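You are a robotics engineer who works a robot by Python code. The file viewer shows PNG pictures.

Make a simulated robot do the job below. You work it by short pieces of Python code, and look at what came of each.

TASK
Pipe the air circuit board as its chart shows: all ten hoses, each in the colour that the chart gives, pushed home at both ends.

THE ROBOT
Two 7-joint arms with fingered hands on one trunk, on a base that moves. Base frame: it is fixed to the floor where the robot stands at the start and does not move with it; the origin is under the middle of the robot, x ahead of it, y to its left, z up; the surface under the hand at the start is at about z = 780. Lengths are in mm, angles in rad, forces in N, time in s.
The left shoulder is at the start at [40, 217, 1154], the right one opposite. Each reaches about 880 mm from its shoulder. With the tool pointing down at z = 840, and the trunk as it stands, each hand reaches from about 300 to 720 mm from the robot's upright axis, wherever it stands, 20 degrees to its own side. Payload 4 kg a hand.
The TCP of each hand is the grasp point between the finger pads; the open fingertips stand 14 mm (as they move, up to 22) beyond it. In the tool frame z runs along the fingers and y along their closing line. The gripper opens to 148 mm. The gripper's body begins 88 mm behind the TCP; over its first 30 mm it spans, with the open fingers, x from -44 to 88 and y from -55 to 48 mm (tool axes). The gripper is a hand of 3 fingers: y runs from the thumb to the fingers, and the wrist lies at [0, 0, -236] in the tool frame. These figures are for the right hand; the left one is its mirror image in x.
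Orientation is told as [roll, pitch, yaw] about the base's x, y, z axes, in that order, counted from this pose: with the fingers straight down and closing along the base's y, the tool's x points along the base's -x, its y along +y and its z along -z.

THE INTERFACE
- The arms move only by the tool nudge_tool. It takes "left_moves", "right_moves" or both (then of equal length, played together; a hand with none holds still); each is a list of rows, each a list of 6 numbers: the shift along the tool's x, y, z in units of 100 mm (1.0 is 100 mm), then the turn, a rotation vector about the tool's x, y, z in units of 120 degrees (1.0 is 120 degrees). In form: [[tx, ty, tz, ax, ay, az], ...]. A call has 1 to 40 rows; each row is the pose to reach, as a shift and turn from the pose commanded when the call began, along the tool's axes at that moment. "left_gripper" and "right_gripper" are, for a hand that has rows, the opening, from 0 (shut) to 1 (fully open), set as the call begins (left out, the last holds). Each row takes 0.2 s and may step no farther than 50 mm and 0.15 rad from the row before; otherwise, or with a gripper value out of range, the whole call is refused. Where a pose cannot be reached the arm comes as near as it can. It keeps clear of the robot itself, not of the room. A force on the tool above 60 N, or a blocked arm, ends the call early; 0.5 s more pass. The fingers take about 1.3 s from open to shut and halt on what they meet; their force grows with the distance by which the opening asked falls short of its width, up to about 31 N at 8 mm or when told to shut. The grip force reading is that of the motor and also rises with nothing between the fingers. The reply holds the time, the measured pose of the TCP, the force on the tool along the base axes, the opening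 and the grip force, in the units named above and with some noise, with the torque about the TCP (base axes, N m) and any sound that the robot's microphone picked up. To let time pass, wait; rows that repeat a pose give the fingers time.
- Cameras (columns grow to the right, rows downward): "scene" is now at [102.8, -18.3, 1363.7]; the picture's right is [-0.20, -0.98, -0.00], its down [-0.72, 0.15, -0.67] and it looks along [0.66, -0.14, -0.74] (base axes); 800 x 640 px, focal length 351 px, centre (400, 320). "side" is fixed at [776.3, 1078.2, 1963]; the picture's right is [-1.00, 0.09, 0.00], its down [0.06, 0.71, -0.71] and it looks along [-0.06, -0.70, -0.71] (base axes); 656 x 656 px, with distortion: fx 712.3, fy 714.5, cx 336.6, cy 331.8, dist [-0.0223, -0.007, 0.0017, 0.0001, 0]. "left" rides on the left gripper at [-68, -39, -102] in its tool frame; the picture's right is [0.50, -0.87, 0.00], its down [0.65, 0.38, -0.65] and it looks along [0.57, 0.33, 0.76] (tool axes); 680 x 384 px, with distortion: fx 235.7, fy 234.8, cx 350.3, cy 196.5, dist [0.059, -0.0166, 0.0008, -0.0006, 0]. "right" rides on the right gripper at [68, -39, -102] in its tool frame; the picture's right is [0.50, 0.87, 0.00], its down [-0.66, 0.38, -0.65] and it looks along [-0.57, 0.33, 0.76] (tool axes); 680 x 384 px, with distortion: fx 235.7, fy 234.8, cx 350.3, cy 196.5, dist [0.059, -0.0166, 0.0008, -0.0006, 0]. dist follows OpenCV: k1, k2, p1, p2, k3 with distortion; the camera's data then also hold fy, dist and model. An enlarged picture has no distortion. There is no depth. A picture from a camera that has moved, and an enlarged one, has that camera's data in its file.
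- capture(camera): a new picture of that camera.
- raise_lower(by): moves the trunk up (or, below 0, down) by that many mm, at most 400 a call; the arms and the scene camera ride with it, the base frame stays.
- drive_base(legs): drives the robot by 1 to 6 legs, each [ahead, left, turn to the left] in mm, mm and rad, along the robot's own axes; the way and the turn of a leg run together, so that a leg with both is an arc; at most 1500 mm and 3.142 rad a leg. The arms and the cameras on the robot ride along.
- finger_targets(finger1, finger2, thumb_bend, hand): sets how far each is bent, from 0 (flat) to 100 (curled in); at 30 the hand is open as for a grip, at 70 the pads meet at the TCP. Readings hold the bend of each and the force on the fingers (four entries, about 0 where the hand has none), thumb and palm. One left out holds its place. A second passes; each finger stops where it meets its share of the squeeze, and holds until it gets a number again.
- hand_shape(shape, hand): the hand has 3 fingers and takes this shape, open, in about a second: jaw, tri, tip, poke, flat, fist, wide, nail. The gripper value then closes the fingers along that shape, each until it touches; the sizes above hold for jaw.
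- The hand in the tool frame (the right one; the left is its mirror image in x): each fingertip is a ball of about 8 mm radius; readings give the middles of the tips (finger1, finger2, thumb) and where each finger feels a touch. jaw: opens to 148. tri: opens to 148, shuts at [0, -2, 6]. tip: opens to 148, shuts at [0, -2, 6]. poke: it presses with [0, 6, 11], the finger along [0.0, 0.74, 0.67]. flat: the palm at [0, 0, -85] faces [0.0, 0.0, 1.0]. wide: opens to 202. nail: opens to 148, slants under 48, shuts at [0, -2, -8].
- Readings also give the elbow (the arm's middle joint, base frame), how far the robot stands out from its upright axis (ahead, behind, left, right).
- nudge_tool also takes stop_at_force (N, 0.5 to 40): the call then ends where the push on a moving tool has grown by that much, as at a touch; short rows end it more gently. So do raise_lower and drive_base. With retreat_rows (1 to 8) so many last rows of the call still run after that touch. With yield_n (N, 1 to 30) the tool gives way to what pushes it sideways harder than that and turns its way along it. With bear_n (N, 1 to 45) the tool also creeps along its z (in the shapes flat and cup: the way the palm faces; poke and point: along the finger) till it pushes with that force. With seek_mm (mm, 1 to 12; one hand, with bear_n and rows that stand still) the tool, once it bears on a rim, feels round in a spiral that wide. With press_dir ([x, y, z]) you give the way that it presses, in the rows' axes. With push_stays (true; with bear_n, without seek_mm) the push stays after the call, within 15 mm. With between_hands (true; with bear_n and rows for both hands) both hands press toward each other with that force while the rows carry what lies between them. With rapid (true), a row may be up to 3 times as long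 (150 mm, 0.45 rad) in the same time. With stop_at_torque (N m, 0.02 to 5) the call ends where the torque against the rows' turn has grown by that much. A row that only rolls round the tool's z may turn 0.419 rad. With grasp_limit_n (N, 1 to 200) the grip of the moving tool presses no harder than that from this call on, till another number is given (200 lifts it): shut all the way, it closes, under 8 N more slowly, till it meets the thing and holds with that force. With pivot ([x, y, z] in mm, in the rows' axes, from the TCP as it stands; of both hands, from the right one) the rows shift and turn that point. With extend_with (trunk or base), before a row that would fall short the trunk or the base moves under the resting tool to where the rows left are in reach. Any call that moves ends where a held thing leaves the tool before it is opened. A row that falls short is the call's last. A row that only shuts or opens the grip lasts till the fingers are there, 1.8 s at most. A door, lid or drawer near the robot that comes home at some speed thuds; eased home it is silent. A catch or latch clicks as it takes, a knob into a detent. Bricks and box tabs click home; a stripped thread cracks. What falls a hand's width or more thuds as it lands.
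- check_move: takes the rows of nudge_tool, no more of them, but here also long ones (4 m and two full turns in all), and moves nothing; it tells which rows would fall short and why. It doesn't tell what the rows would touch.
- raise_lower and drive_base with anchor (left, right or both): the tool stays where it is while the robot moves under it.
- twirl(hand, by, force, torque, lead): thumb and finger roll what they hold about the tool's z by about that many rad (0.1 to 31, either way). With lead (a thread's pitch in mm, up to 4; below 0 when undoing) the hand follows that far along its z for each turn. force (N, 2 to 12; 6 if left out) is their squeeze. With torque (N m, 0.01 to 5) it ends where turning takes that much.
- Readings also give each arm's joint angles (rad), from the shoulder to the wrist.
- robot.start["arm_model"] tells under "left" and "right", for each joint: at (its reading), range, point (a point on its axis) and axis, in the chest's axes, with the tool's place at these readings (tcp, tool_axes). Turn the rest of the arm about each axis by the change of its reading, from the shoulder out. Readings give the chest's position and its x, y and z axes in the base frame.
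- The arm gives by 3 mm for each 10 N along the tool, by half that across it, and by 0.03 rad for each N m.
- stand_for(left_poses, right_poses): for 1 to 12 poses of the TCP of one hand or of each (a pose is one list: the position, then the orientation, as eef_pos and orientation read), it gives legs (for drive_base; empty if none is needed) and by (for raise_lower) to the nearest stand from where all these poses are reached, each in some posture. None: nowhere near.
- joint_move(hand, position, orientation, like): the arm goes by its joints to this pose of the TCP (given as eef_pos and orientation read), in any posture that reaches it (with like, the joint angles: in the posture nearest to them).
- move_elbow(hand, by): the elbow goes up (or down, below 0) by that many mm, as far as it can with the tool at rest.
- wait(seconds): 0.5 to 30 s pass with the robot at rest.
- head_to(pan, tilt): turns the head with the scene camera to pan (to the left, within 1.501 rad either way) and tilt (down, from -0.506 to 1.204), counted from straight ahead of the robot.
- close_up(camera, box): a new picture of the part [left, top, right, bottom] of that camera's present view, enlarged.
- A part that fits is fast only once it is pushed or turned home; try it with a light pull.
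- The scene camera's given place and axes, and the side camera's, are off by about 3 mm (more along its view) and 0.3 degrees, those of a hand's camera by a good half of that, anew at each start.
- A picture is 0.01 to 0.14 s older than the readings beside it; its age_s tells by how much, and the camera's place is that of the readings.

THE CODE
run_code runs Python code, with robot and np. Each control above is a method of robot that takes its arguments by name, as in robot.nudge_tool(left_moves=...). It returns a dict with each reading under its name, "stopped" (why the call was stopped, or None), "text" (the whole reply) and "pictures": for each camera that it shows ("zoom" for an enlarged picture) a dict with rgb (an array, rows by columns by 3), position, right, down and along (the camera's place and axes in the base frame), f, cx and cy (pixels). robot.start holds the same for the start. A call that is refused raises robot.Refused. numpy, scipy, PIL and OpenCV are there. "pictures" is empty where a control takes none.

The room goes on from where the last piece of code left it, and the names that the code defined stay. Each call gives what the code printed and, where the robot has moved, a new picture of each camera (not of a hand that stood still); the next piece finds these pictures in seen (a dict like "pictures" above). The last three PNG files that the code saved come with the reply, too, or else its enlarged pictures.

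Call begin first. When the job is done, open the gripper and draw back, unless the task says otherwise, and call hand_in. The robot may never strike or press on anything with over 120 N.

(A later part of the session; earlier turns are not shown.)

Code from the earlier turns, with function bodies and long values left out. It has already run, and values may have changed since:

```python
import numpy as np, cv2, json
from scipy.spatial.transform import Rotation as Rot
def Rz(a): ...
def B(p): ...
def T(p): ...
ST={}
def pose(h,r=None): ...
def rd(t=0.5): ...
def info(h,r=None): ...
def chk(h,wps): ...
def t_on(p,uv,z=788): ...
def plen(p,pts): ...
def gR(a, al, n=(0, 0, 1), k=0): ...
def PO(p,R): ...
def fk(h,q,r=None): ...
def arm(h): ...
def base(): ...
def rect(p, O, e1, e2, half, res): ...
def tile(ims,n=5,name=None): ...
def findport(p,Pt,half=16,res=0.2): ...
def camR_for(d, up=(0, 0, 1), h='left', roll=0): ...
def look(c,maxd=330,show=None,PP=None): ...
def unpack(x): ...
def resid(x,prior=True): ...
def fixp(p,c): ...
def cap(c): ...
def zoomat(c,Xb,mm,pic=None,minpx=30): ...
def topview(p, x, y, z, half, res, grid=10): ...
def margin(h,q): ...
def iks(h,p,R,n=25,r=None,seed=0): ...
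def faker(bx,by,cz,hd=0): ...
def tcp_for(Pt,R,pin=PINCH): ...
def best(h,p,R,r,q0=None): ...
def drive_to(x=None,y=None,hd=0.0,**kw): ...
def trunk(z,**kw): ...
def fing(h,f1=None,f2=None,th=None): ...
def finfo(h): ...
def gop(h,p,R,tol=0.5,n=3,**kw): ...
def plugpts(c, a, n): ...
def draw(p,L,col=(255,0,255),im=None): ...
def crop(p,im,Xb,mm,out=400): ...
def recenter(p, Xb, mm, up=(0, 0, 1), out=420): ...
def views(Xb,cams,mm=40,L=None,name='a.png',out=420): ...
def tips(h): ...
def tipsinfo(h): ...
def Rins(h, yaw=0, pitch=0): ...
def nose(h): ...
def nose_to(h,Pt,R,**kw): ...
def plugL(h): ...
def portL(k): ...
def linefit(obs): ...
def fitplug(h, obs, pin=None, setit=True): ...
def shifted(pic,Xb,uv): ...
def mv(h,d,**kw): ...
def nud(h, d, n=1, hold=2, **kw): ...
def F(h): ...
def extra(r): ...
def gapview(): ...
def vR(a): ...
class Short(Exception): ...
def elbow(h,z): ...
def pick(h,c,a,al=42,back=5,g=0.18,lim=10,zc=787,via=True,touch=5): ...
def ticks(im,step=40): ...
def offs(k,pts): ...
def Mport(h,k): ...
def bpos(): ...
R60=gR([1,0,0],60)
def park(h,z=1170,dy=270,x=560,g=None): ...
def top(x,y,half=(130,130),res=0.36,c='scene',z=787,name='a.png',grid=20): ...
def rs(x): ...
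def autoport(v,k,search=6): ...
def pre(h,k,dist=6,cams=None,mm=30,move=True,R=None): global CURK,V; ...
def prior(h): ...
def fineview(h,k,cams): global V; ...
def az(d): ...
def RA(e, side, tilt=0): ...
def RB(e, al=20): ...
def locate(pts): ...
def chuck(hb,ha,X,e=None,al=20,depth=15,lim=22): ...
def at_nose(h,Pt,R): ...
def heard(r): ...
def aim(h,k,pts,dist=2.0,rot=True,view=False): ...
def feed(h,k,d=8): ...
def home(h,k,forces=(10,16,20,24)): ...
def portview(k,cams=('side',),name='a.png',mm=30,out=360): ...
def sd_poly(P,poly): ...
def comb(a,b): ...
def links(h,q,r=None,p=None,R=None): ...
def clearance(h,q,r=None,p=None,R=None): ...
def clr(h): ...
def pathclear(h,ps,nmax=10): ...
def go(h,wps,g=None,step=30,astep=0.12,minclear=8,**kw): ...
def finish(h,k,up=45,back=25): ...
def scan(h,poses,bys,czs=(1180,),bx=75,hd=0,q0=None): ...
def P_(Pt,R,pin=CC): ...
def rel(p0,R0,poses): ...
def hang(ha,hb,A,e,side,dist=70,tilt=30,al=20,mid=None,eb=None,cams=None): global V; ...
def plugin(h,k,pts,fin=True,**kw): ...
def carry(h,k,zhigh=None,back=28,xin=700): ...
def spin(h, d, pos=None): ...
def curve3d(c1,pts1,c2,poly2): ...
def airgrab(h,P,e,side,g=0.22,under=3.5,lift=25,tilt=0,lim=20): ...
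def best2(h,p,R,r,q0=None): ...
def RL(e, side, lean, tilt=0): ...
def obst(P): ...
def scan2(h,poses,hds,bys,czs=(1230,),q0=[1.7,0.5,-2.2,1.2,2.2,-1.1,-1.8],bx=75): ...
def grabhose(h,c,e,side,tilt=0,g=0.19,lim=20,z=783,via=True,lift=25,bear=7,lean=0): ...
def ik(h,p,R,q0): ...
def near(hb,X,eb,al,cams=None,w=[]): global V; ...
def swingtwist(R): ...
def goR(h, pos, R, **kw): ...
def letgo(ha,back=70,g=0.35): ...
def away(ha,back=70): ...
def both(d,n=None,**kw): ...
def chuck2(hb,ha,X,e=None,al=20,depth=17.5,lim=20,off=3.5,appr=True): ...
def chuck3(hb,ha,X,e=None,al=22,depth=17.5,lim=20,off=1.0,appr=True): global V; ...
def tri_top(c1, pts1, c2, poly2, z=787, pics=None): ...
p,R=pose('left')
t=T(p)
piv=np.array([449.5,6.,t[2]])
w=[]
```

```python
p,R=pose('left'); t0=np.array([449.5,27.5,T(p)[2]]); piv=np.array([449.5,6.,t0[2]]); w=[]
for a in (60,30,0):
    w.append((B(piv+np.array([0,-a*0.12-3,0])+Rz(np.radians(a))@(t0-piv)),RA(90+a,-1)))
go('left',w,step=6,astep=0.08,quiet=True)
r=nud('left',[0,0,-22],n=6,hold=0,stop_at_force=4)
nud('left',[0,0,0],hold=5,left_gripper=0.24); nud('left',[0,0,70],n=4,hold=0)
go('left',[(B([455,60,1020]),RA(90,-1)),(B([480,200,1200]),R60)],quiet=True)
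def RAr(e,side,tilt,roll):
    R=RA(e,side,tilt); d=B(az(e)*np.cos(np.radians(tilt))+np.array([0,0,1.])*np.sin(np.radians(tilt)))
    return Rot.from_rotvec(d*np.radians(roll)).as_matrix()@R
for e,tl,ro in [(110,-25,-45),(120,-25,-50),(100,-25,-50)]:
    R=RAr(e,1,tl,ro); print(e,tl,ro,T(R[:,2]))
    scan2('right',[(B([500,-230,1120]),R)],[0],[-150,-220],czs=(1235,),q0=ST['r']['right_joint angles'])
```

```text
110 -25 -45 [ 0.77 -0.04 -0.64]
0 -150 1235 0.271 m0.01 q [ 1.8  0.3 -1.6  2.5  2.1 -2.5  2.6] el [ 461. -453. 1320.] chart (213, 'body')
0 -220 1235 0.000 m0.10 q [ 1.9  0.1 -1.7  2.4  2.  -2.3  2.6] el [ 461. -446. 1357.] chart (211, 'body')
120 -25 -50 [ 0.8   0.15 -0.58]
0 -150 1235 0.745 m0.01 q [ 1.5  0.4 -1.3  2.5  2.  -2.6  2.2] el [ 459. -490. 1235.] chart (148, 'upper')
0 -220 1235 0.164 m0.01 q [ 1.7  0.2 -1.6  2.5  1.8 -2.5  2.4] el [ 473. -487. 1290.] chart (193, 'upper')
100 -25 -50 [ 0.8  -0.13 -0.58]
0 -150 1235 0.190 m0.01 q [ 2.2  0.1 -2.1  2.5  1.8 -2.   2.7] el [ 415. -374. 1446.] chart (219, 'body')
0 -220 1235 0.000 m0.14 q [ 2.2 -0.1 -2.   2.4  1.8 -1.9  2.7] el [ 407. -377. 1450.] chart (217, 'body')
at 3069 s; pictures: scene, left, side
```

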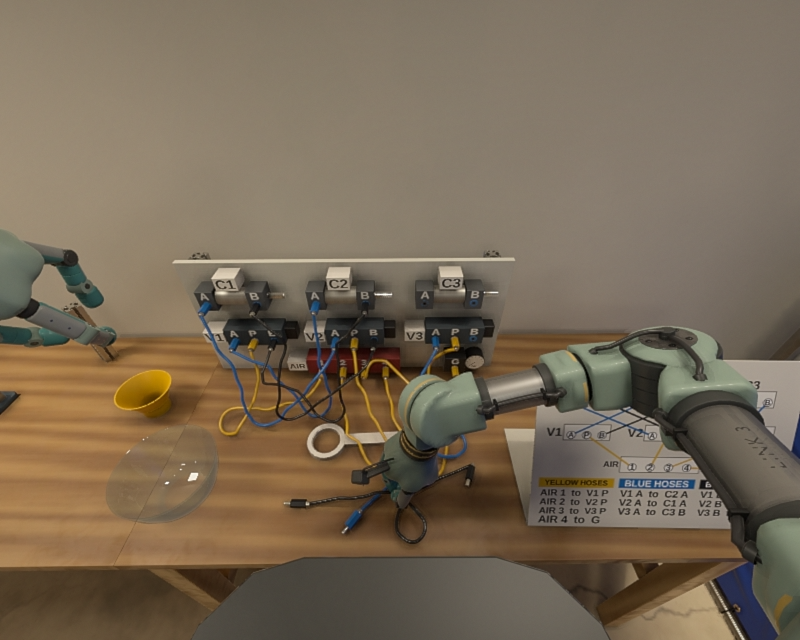

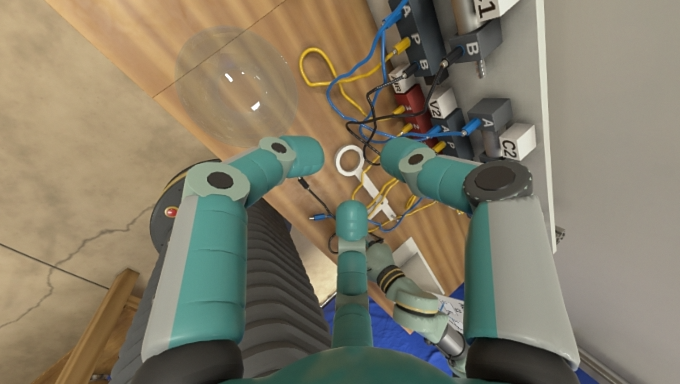

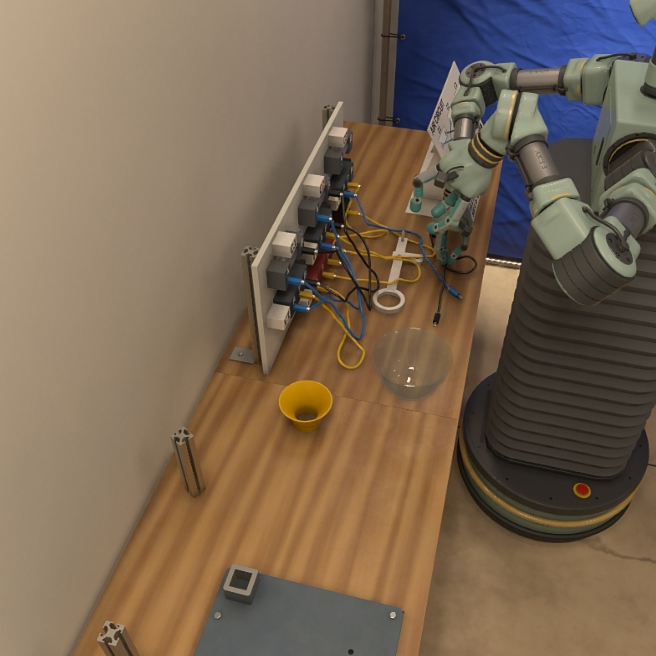

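```python
go('right',[(B([465,-160,950]),RA(88,1,5)),(B([490,-210,1100]),RA(92,1,0)),(B([530,-220,1190]),RA(100,1,0))],step=14,quiet=True); rd(1.5); info('right'); arm('right'); clr('right')
drive_to(75,-210,anchor='both')
V=views(B([500,-110,1060]),['scene','side','left'],80,out=400)
for e,tl,ro in [(110,-25,-45),(120,-25,-50),(100,-25,-50)]:
    R=RAr(e,1,tl,ro); print(e,tl,ro,T(R[:,2]))
    scan2('right',[(B([570,-220,1200]),R)],[0],[-210],czs=(1235,),q0=ST['r']['right_joint angles'])
```

```text
right T [ 527.2 -221.3 1188.1] z [ 0. -0. -1.] y [0.98 0.17 0.  ] F [-0.3  0.5 -0.7] w 0.0 gf 20.4 stop None
right q [2.107, 0.382, -1.724, 1.693, 2.677, -1.908, 1.707] elbow [ 414. -475. 1414.] wrist [ 523. -218. 1427.]
right clear {}
base [  71.3 -212.8] -0.009 chest z 1236.5
110 -25 -45 [ 0.77 -0.04 -0.64]
0 -210 1235 0.000 m0.36 q [ 2.   0.2 -1.6  2.2  1.9 -2.1  2.1] el [ 443. -483. 1388.] chart (232, 'body')
120 -25 -50 [ 0.8   0.15 -0.58]
0 -210 1235 0.000 m0.23 q [ 1.9  0.4 -1.5  2.3  1.6 -2.   1.9] el [ 448. -526. 1350.] chart (215, 'body')
100 -25 -50 [ 0.8  -0.13 -0.58]
0 -210 1235 0.000 m0.38 q [ 2.   0.2 -1.7  2.1  1.9 -2.2  2.3] el [ 441. -454. 1401.] chart (235, 'body')
at 3082 s; pictures: scene, right, side, a.png
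```

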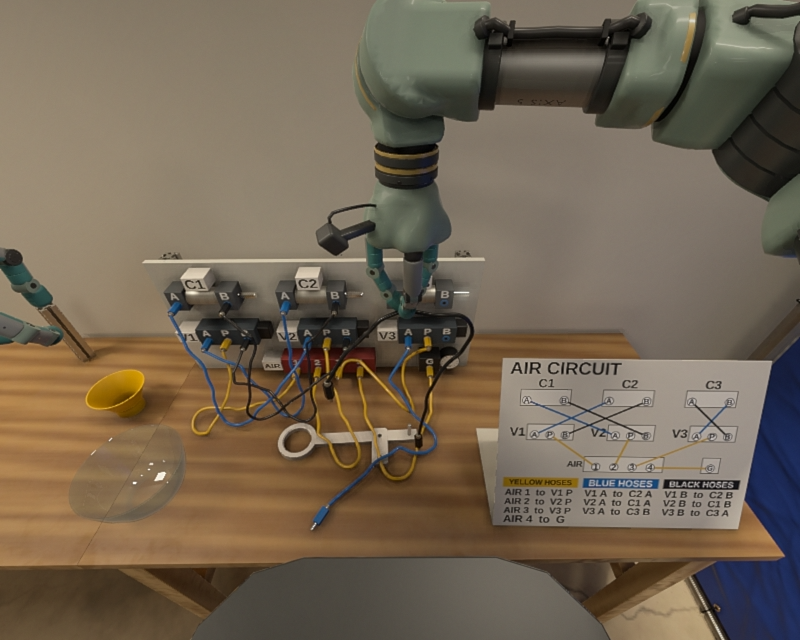

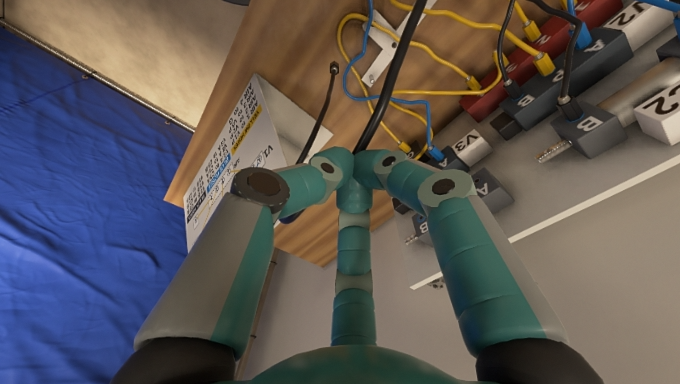

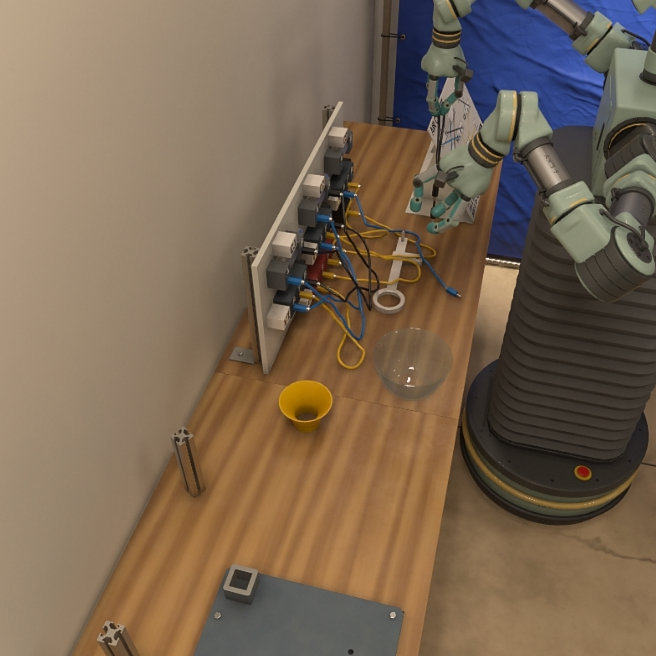

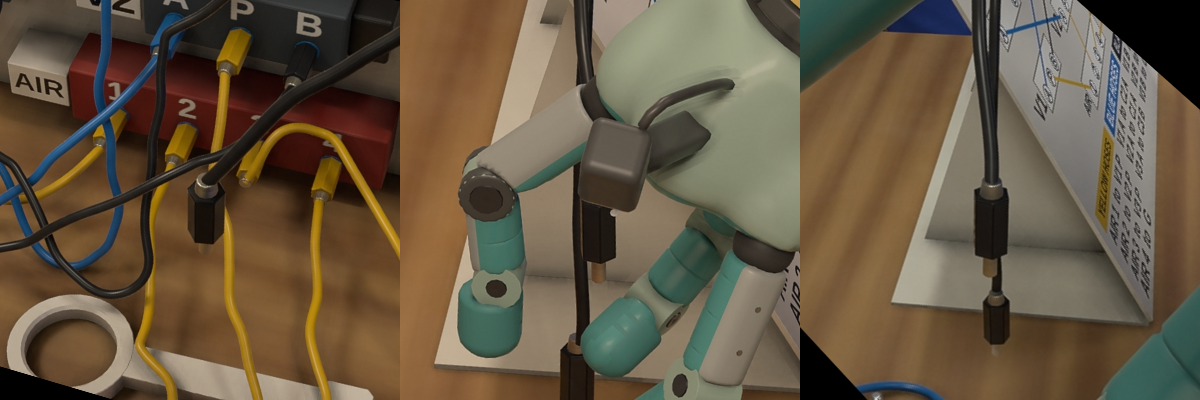

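```python
go('right',[(B([530,-240,1215]),RA(100,1,38))],step=10,astep=0.06,quiet=True); rd(2.5); info('right'); arm('right'); clr('right')
V=views(B([505,-110,1120]),['scene','side','left'],80,out=400)
```

```text
right T [ 528.9 -237.9 1214.6] z [-0.11  0.6  -0.79] y [ 0.98  0.17 -0.  ] F [-0.8 -0.1 -1.1] w 0.0 gf 20.0 stop None
right q [1.801, 0.595, -1.372, 1.703, 2.63, -1.557, 1.449] elbow [ 418. -608. 1317.] wrist [ 551. -378. 1404.]
right clear {}
at 3092 s; pictures: scene, right, side, a.png
```

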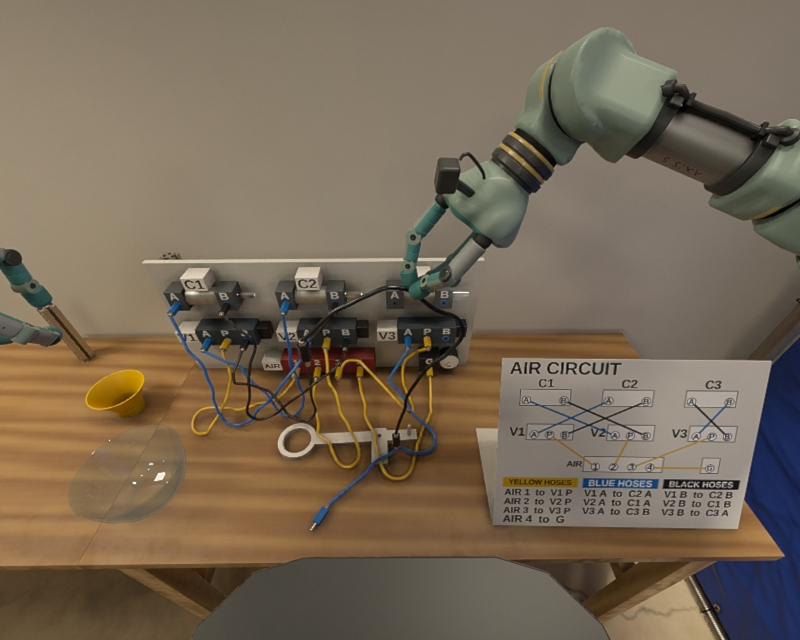

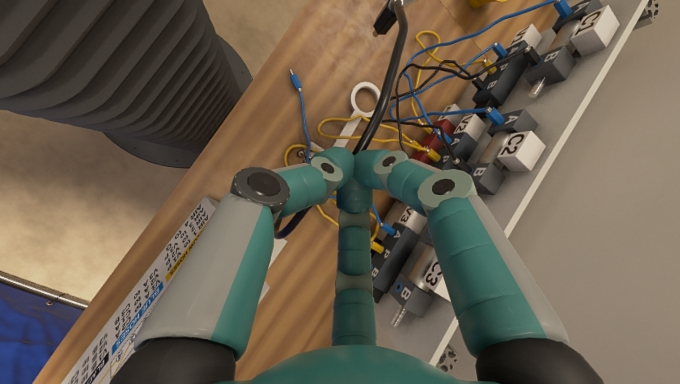

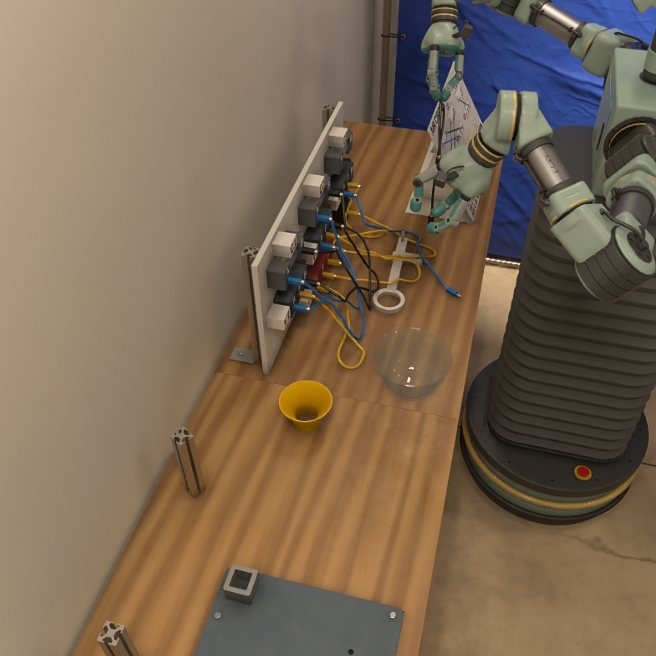

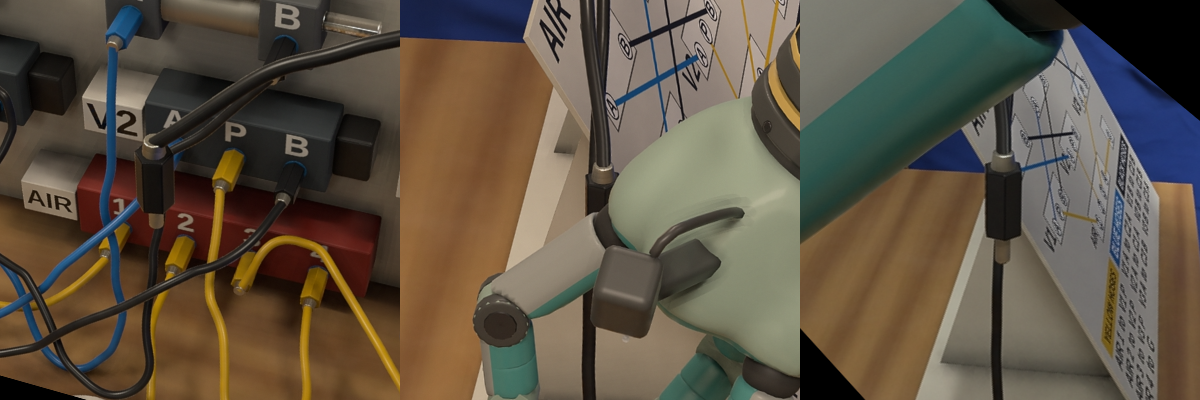

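```python
X=locate({'scene':[((153,142),0),((157,226),45.5)],'side':[((202,165),0)],'left':[((203,156),0),((203,262),45.5)]})
e=98
goR('left',X+az(e)*150+[0,0,45],RB(e,22),g=0.36); near('left',X,e,22,cams=['left','scene','right'])
```

```text
ferrule top [ 502.24  -91.84 1147.64] res 0.6
left q [2.157, 0.995, -1.836, 2.04, 2.548, -1.529, 0.019] elbow [ 306.  296. 1353.] wrist [ 473.   74. 1383.]
at 3100 s; pictures: scene, left, side, a.png
```

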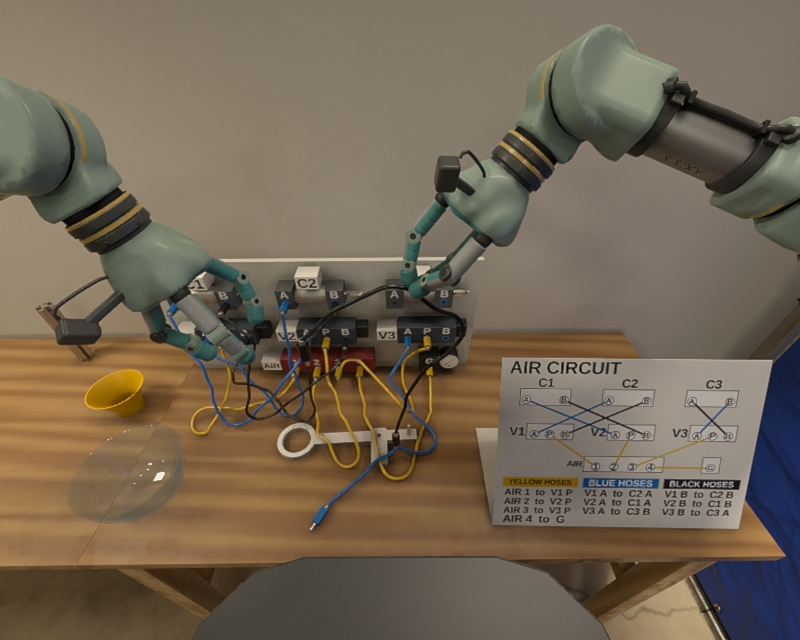

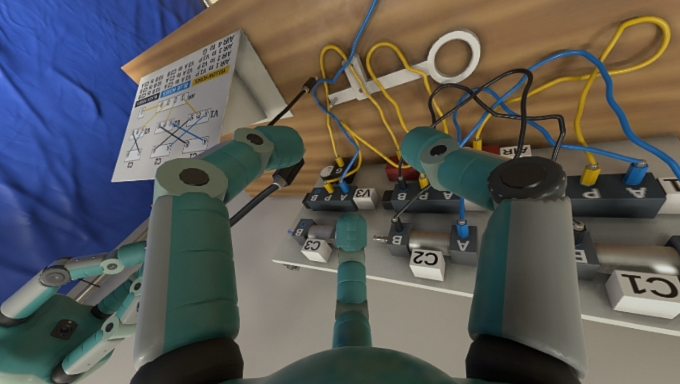

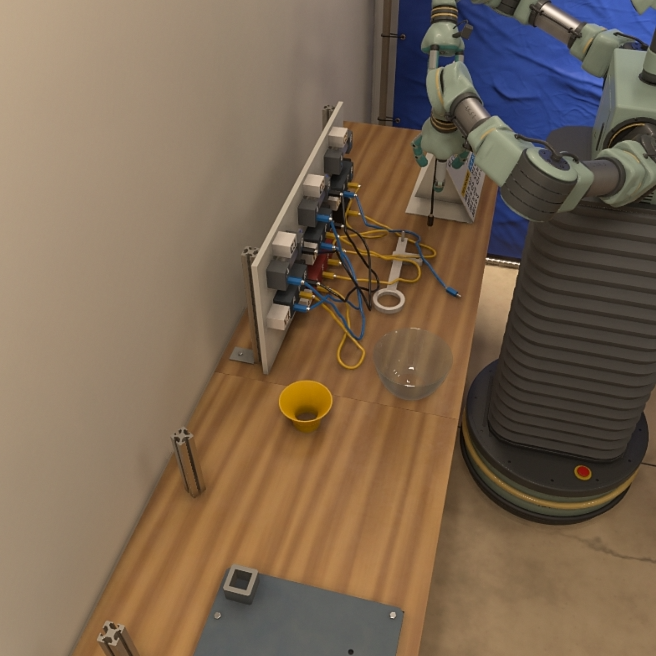

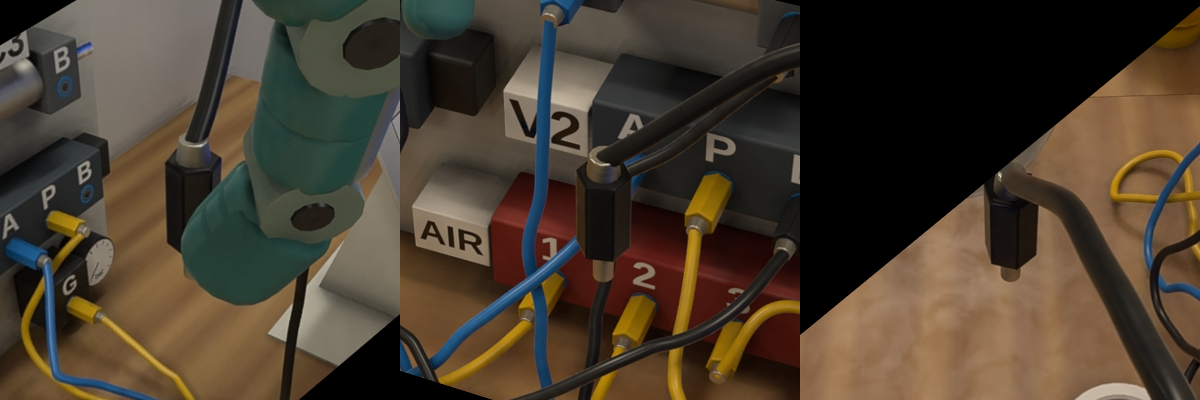

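```python
X=locate({'left':[((194,141),0)],'scene':[((202,154),0),((203,278),45.5)],'right':[((210,277),45.5)]})
chuck3('left','right',X)
```

```text
ferrule top [ 504.5   -93.34 1147.49] res 2.5
hose azimuth 100 dist 147.0 dz -68.0
left bend [68.0, 68.0, 66.0] tips [[-10.7, 4.8, 5.3], [12.1, 6.7, 5.0], [-0.7, -14.4, 4.6]] ff [3.3, 2.6, 0.0, 0.1, 1.3, 0.0] gf 3.7 [('left_touch', [[-5.4, 2.2, 5.2], [6.9, 2.6, 3.6], [-0.4, -8.3, 7.4]])]
left bend [69.0, 69.0, 66.0] tips [[-10.1, 5.0, 3.7], [10.7, 4.9, 4.9], [0.9, -12.6, 3.6]] ff [17.4, 17.0, 0.0, 0.0, 15.0, 0.0] gf 19.8 [('left_touch', [[-6.2, 3.0, 3.9], [5.5, 3.2, 4.1], [0.2, -6.8, 5.5]])]
at 3111 s; pictures: scene, left, side, a.png
```

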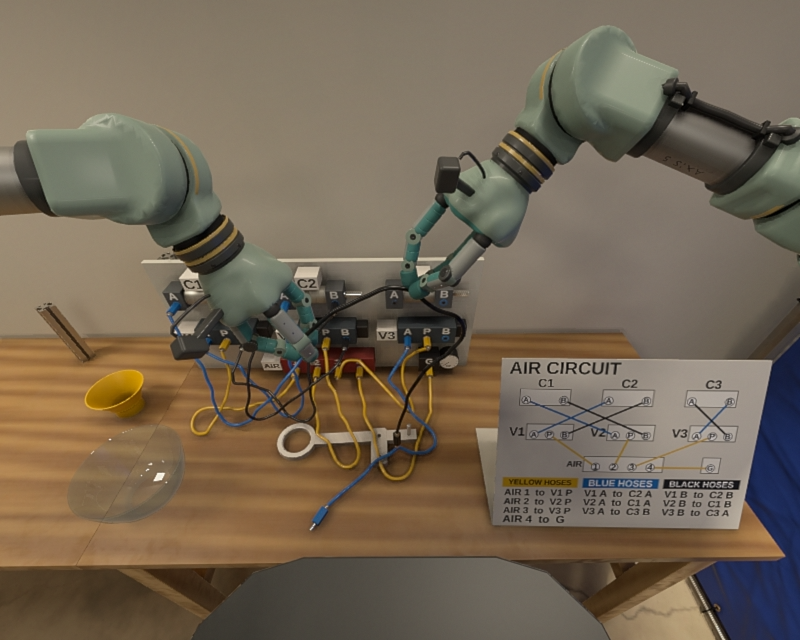

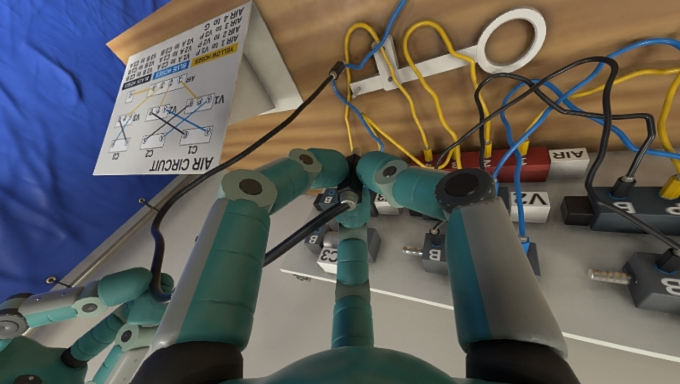

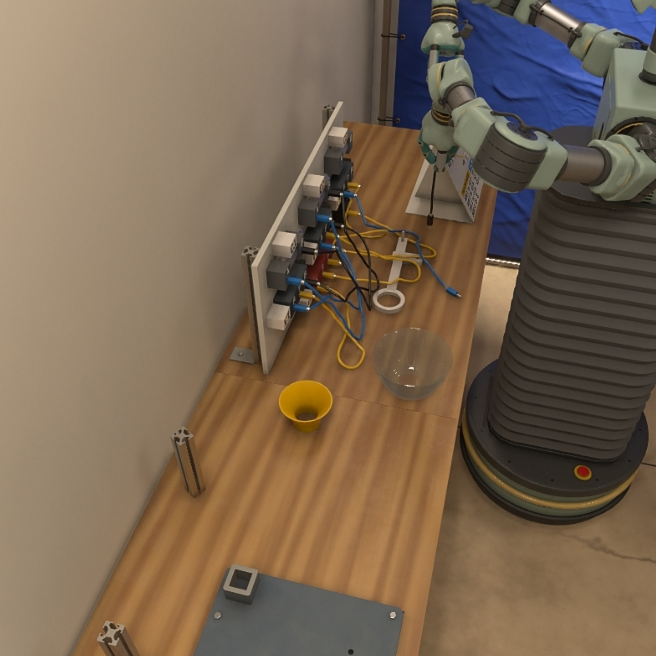

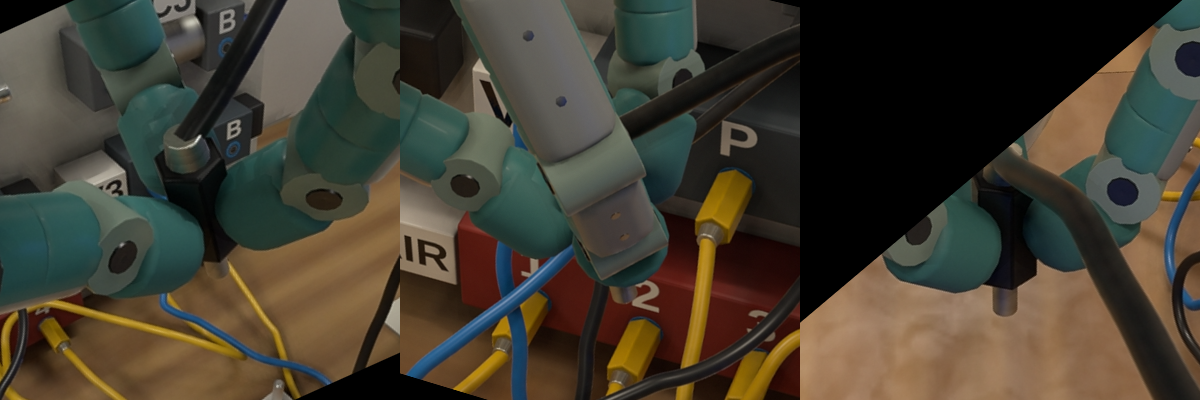

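```python
fitplug('left',[(V['left'],(184,136),46),(V['left'],(219,271),0.4),(V['scene'],(224,298),0.4),(V['right'],(204,311),0.4)],pin=np.array([0,0,5.]))
rd(1); finfo('left')
both([-85,-60,0]); rd(2); info('left'); info('right'); clr('right')
V=views(B([450,-260,850]),['scene','side','left'],90,out=400)
```

```text
nose [-0.38 -2.8  33.75] ax [-0.09 -0.2   0.98] world [ 504.92 -100.96 1102.74] [-0.05 -0.19 -0.98] res 2.05
left bend [69.0, 69.0, 66.0] tips [[-10.1, 5.0, 3.7], [10.7, 4.9, 4.9], [0.9, -12.6, 3.6]] ff [17.4, 17.1, 0.0, 0.1, 15.0, 0.1] gf 19.6 [('left_touch', [[-6.1, 2.6, 4.3], [6.2, 2.1, 4.8], [0.1, -6.5, 5.5]])]
left T [ 418.9 -152.2 1135.3] z [ 0.06 -0.37 -0.93] y [ 0.16 -0.91  0.37] F [-0.3  0.6  0.4] w 13.6 gf 20.2 stop None
right T [ 445.6 -299.3 1213.7] z [-0.11  0.61 -0.79] y [ 0.99  0.17 -0.  ] F [-0.6  0.5 -1.2] w 0.0 gf 19.7 stop None
right clear {}
at 3118 s; pictures: scene, right, left, side, a.png
```

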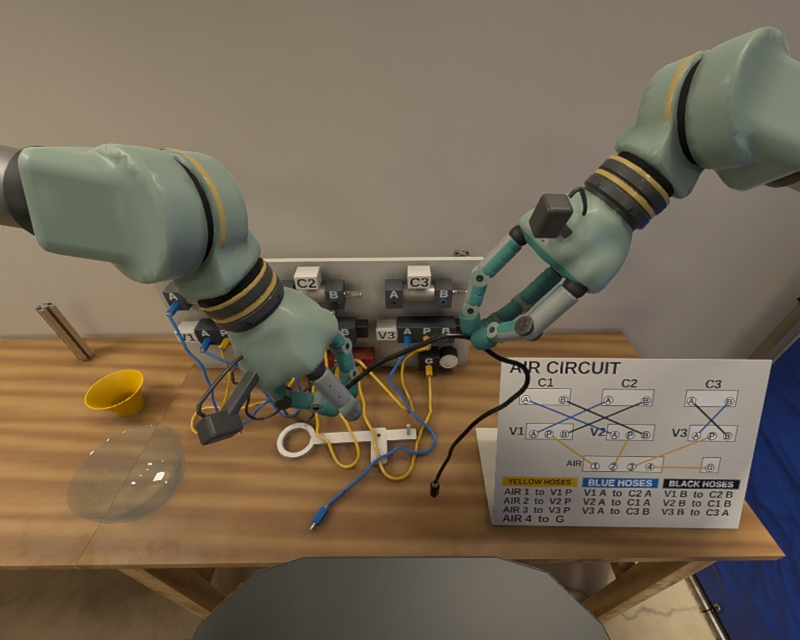

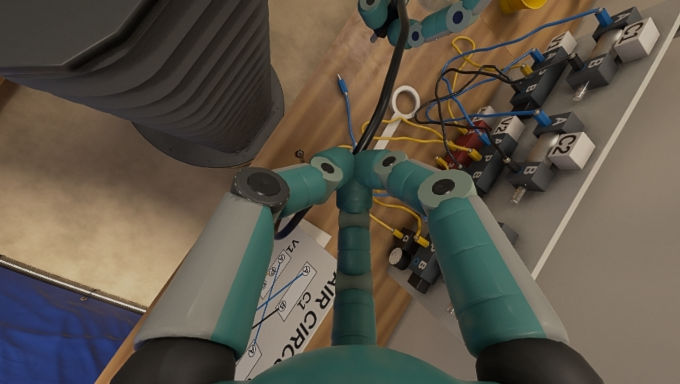

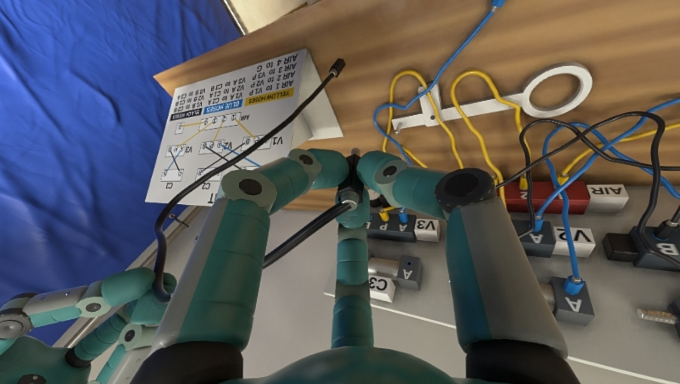

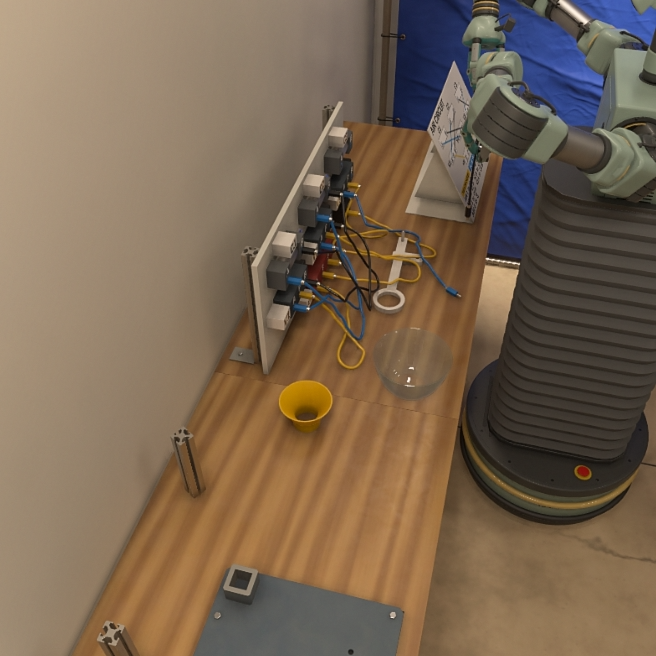

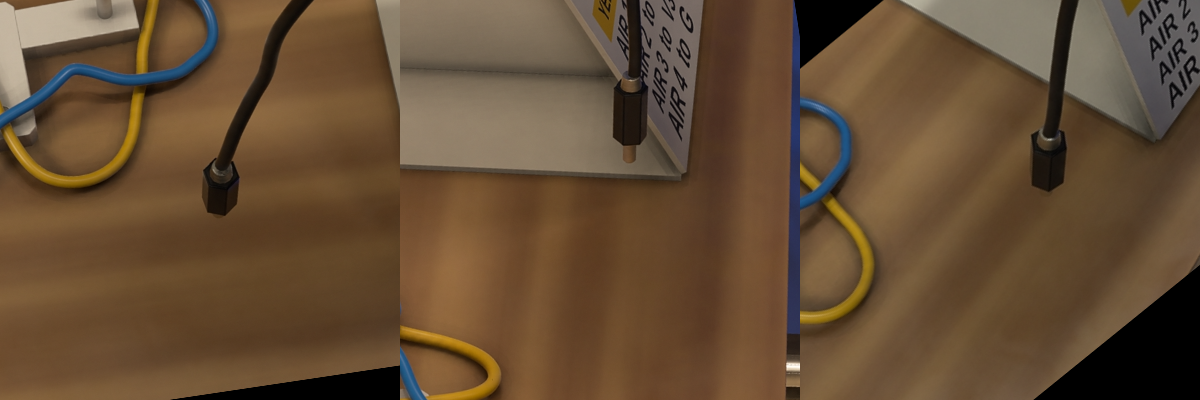

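```python
both([25,10,-95]); info('left'); info('right'); clr('right'); arm('right')
nud('right',[0,0,0],hold=6,right_gripper=0.45)
p,R=pose('right'); go('right',[(p-R[:,2]*55,R)],quiet=True); finfo('left'); info('right')
top(520,-220,half=(170,160),res=0.5,c='scene',name='b.png',grid=20)
```

```text
left T [ 443.8 -140.6 1040.7] z [ 0.06 -0.37 -0.93] y [ 0.16 -0.91  0.37] F [-0.6 -0.2 -0.4] w 13.8 gf 20.0 stop None
right T [ 469.2 -288.2 1121.1] z [-0.11  0.6  -0.79] y [ 0.98  0.17 -0.  ] F [-0.2 -0.1 -1.3] w 0.0 gf 20.0 stop None
right clear {}
right q [1.621, 0.829, -1.382, 2.07, 2.426, -1.384, 1.433] elbow [ 377. -678. 1255.] wrist [ 492. -429. 1309.]
left bend [69.0, 69.0, 66.0] tips [[-10.1, 5.0, 3.7], [10.4, 5.2, 3.9], [-0.1, -12.7, 4.0]] ff [18.6, 17.5, 0.0, 0.1, 16.7, 0.0] gf 19.8 [('left_touch', [[-5.4, 3.1, 4.1], [5.3, 3.1, 4.4], [-0.1, -7.2, 4.4]])]
right T [ 476.  -322.5 1164.2] z [-0.1   0.61 -0.79] y [ 0.99  0.17 -0.  ] F [ 0.   0.9 -0.7] w 66.6 gf 0.1 stop None
at 3128 s; pictures: scene, right, left, side, b.png
```

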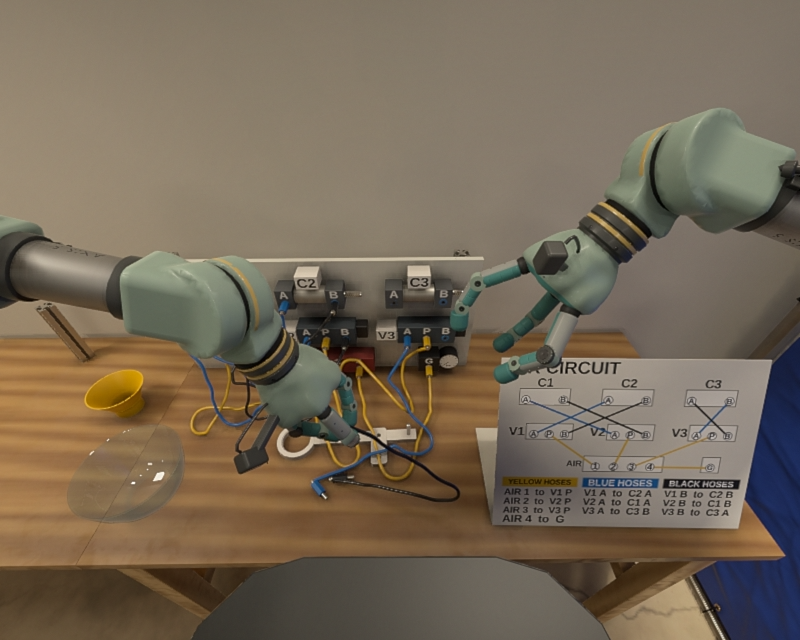

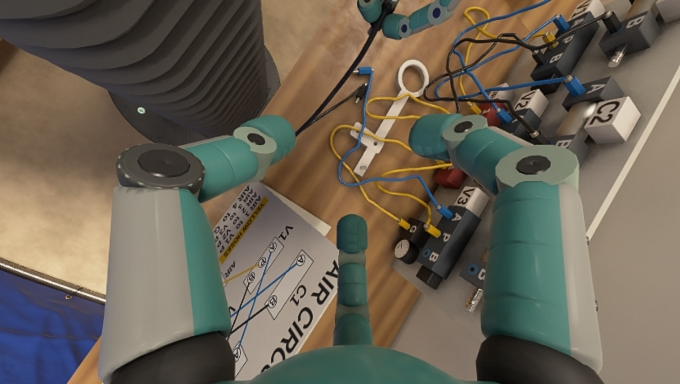

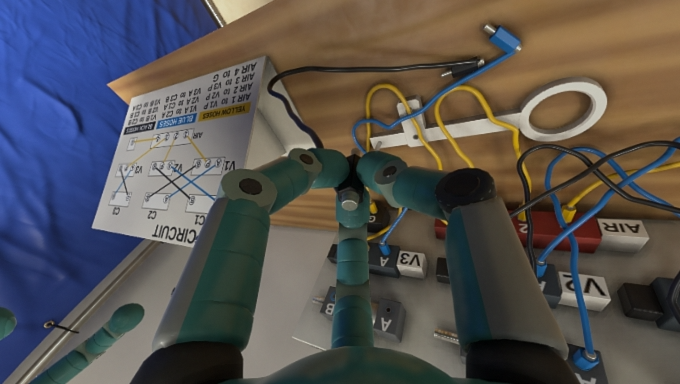

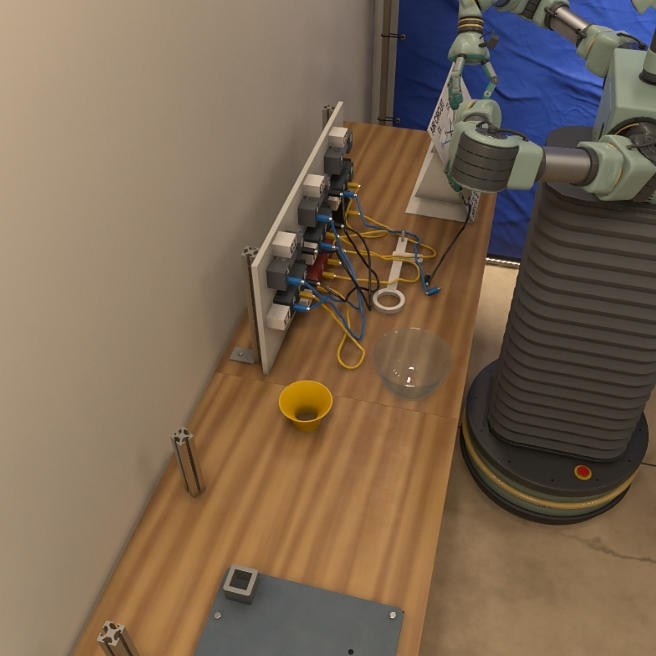

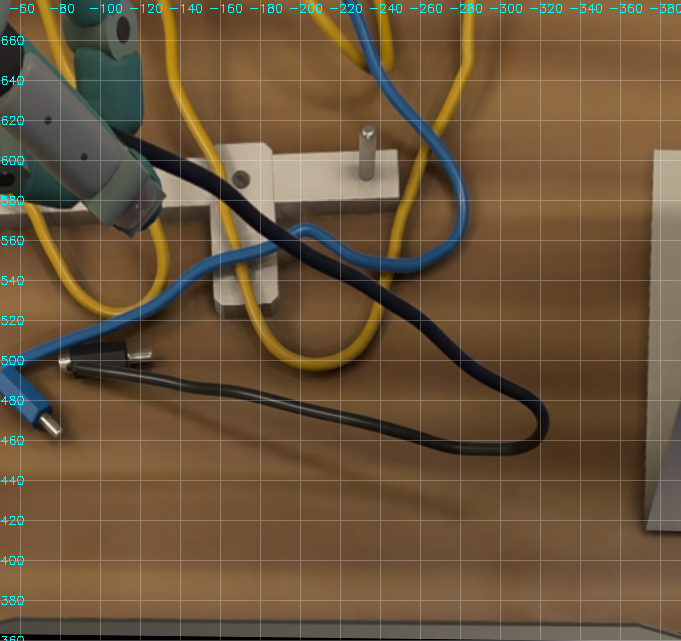

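```python
p,R=pose('right'); b=bpos(); Rp=Rot.from_rotvec(B(az(45-90))*np.radians(30)).as_matrix()@gR(az(swingtwist(R)[1]),90)
go('right',[(B([520,-480,1260]),Rp)],quiet=True); info('right'); arm('right'); clr('right')
p,R=pose('left')
go('left',[(B([450,-170,1130]),R),(B([445,-200,1215]),R)],step=10,quiet=True); rd(1); info('left'); arm('left'); finfo('left')
top(520,-220,half=(170,160),res=0.5,c='scene',name='b.png',grid=20)
```

```text
right T [ 519.4 -478.9 1258.3] z [ 0.35  0.36 -0.87] y [0.91 0.09 0.41] F [0.1 0.1 0.1] w 66.6 gf 0.0 stop None
right q [2.009, 1.108, -1.333, 1.95, 2.538, -1.873, 1.375] elbow [ 276. -745. 1323.] wrist [ 432. -562. 1466.]
right clear {}
left T [ 444.1 -201.3 1214.9] z [ 0.06 -0.37 -0.93] y [ 0.17 -0.91  0.37] F [-0.5  0.6 -0.4] w 13.9 gf 20.3 stop None
left q [2.271, 0.532, -1.738, 2.066, 2.529, -1.29, 0.431] elbow [ 369.  161. 1445.] wrist [ 425. -113. 1437.]
left bend [69.0, 69.0, 66.0] tips [[-10.1, 5.0, 3.7], [11.0, 5.7, 3.9], [-0.1, -12.7, 4.0]] ff [18.4, 17.5, 0.1, 0.0, 17.2, 0.1] gf 20.3 [('left_touch', [[-5.7, 3.5, 3.4], [5.4, 2.6, 3.2], [0.2, -6.7, 5.0]])]
at 3136 s; pictures: scene, right, left, side, b.png
```

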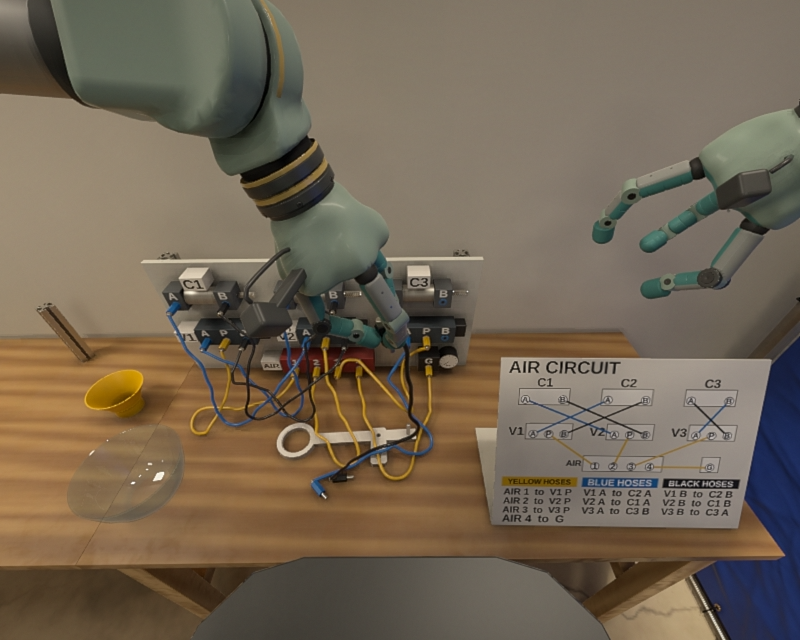

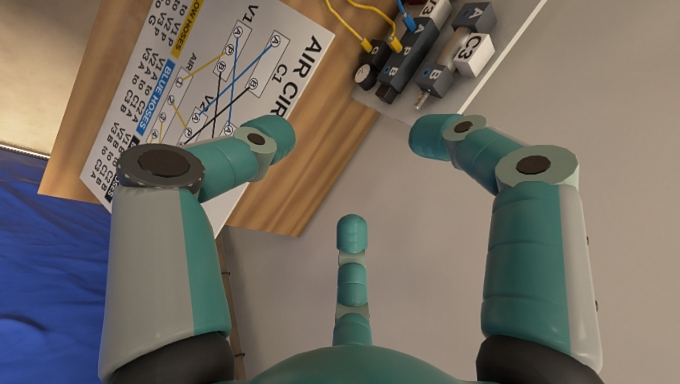

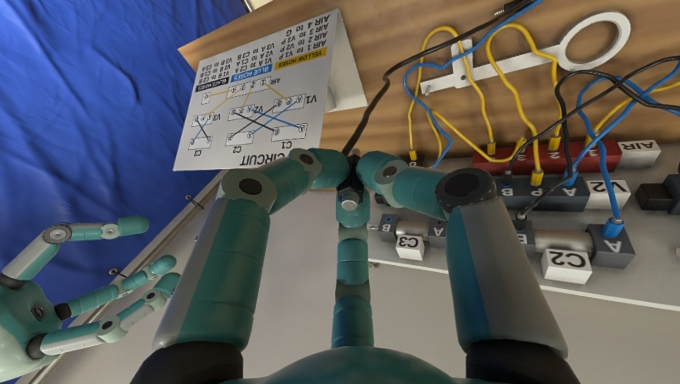

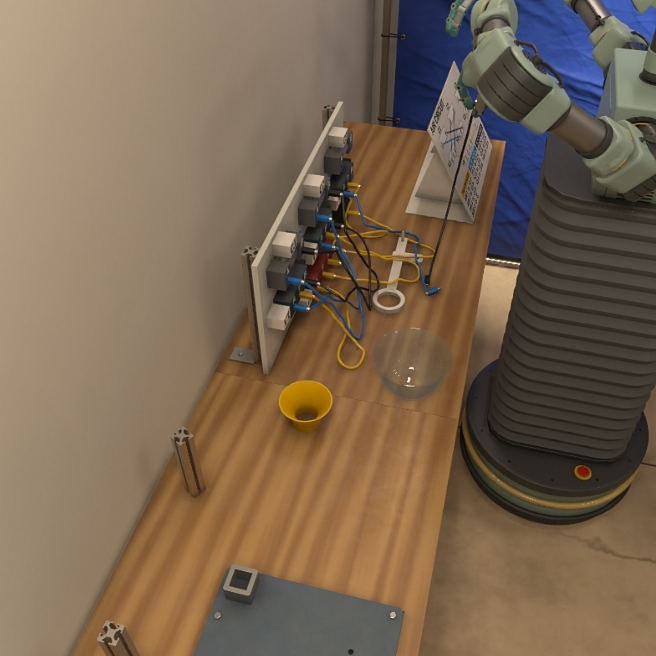

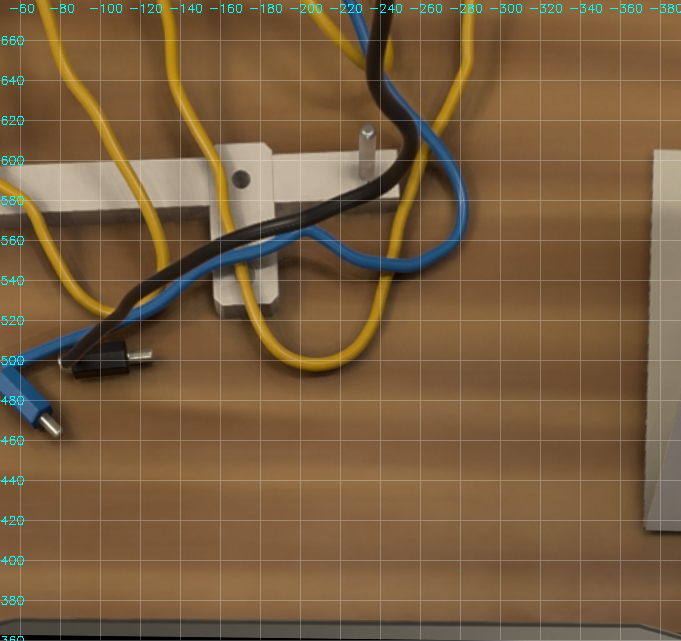

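```python
p,R=pose('left')
go('left',[(B([480,-130,1225]),R)],step=10,quiet=True); trunk(1320)
go('left',[(B([425,-190,1308]),R)],step=8,quiet=True); rd(2); info('left'); arm('left'); finfo('left')
V=views(B([430,-190,820]),['scene','side'],90,out=400)
```

```text
left T [ 422.6 -191.  1310.4] z [ 0.06 -0.37 -0.93] y [ 0.16 -0.91  0.37] F [0.4 0.3 0.1] w 13.9 gf 20.3 stop None
left q [2.325, 0.565, -1.735, 2.122, 2.567, -1.285, 0.449] elbow [ 353.  174. 1540.] wrist [ 403. -100. 1532.]
left bend [69.0, 69.0, 66.0] tips [[-10.1, 5.0, 3.7], [10.1, 5.2, 3.5], [-0.1, -12.7, 4.0]] ff [18.2, 17.4, 0.0, 0.0, 17.0, 0.1] gf 20.3 [('left_touch', [[-6.1, 3.3, 4.8], [6.3, 3.5, 4.3], [0.2, -7.4, 5.4]])]
at 3146 s; pictures: scene, right, left, side, a.png
```

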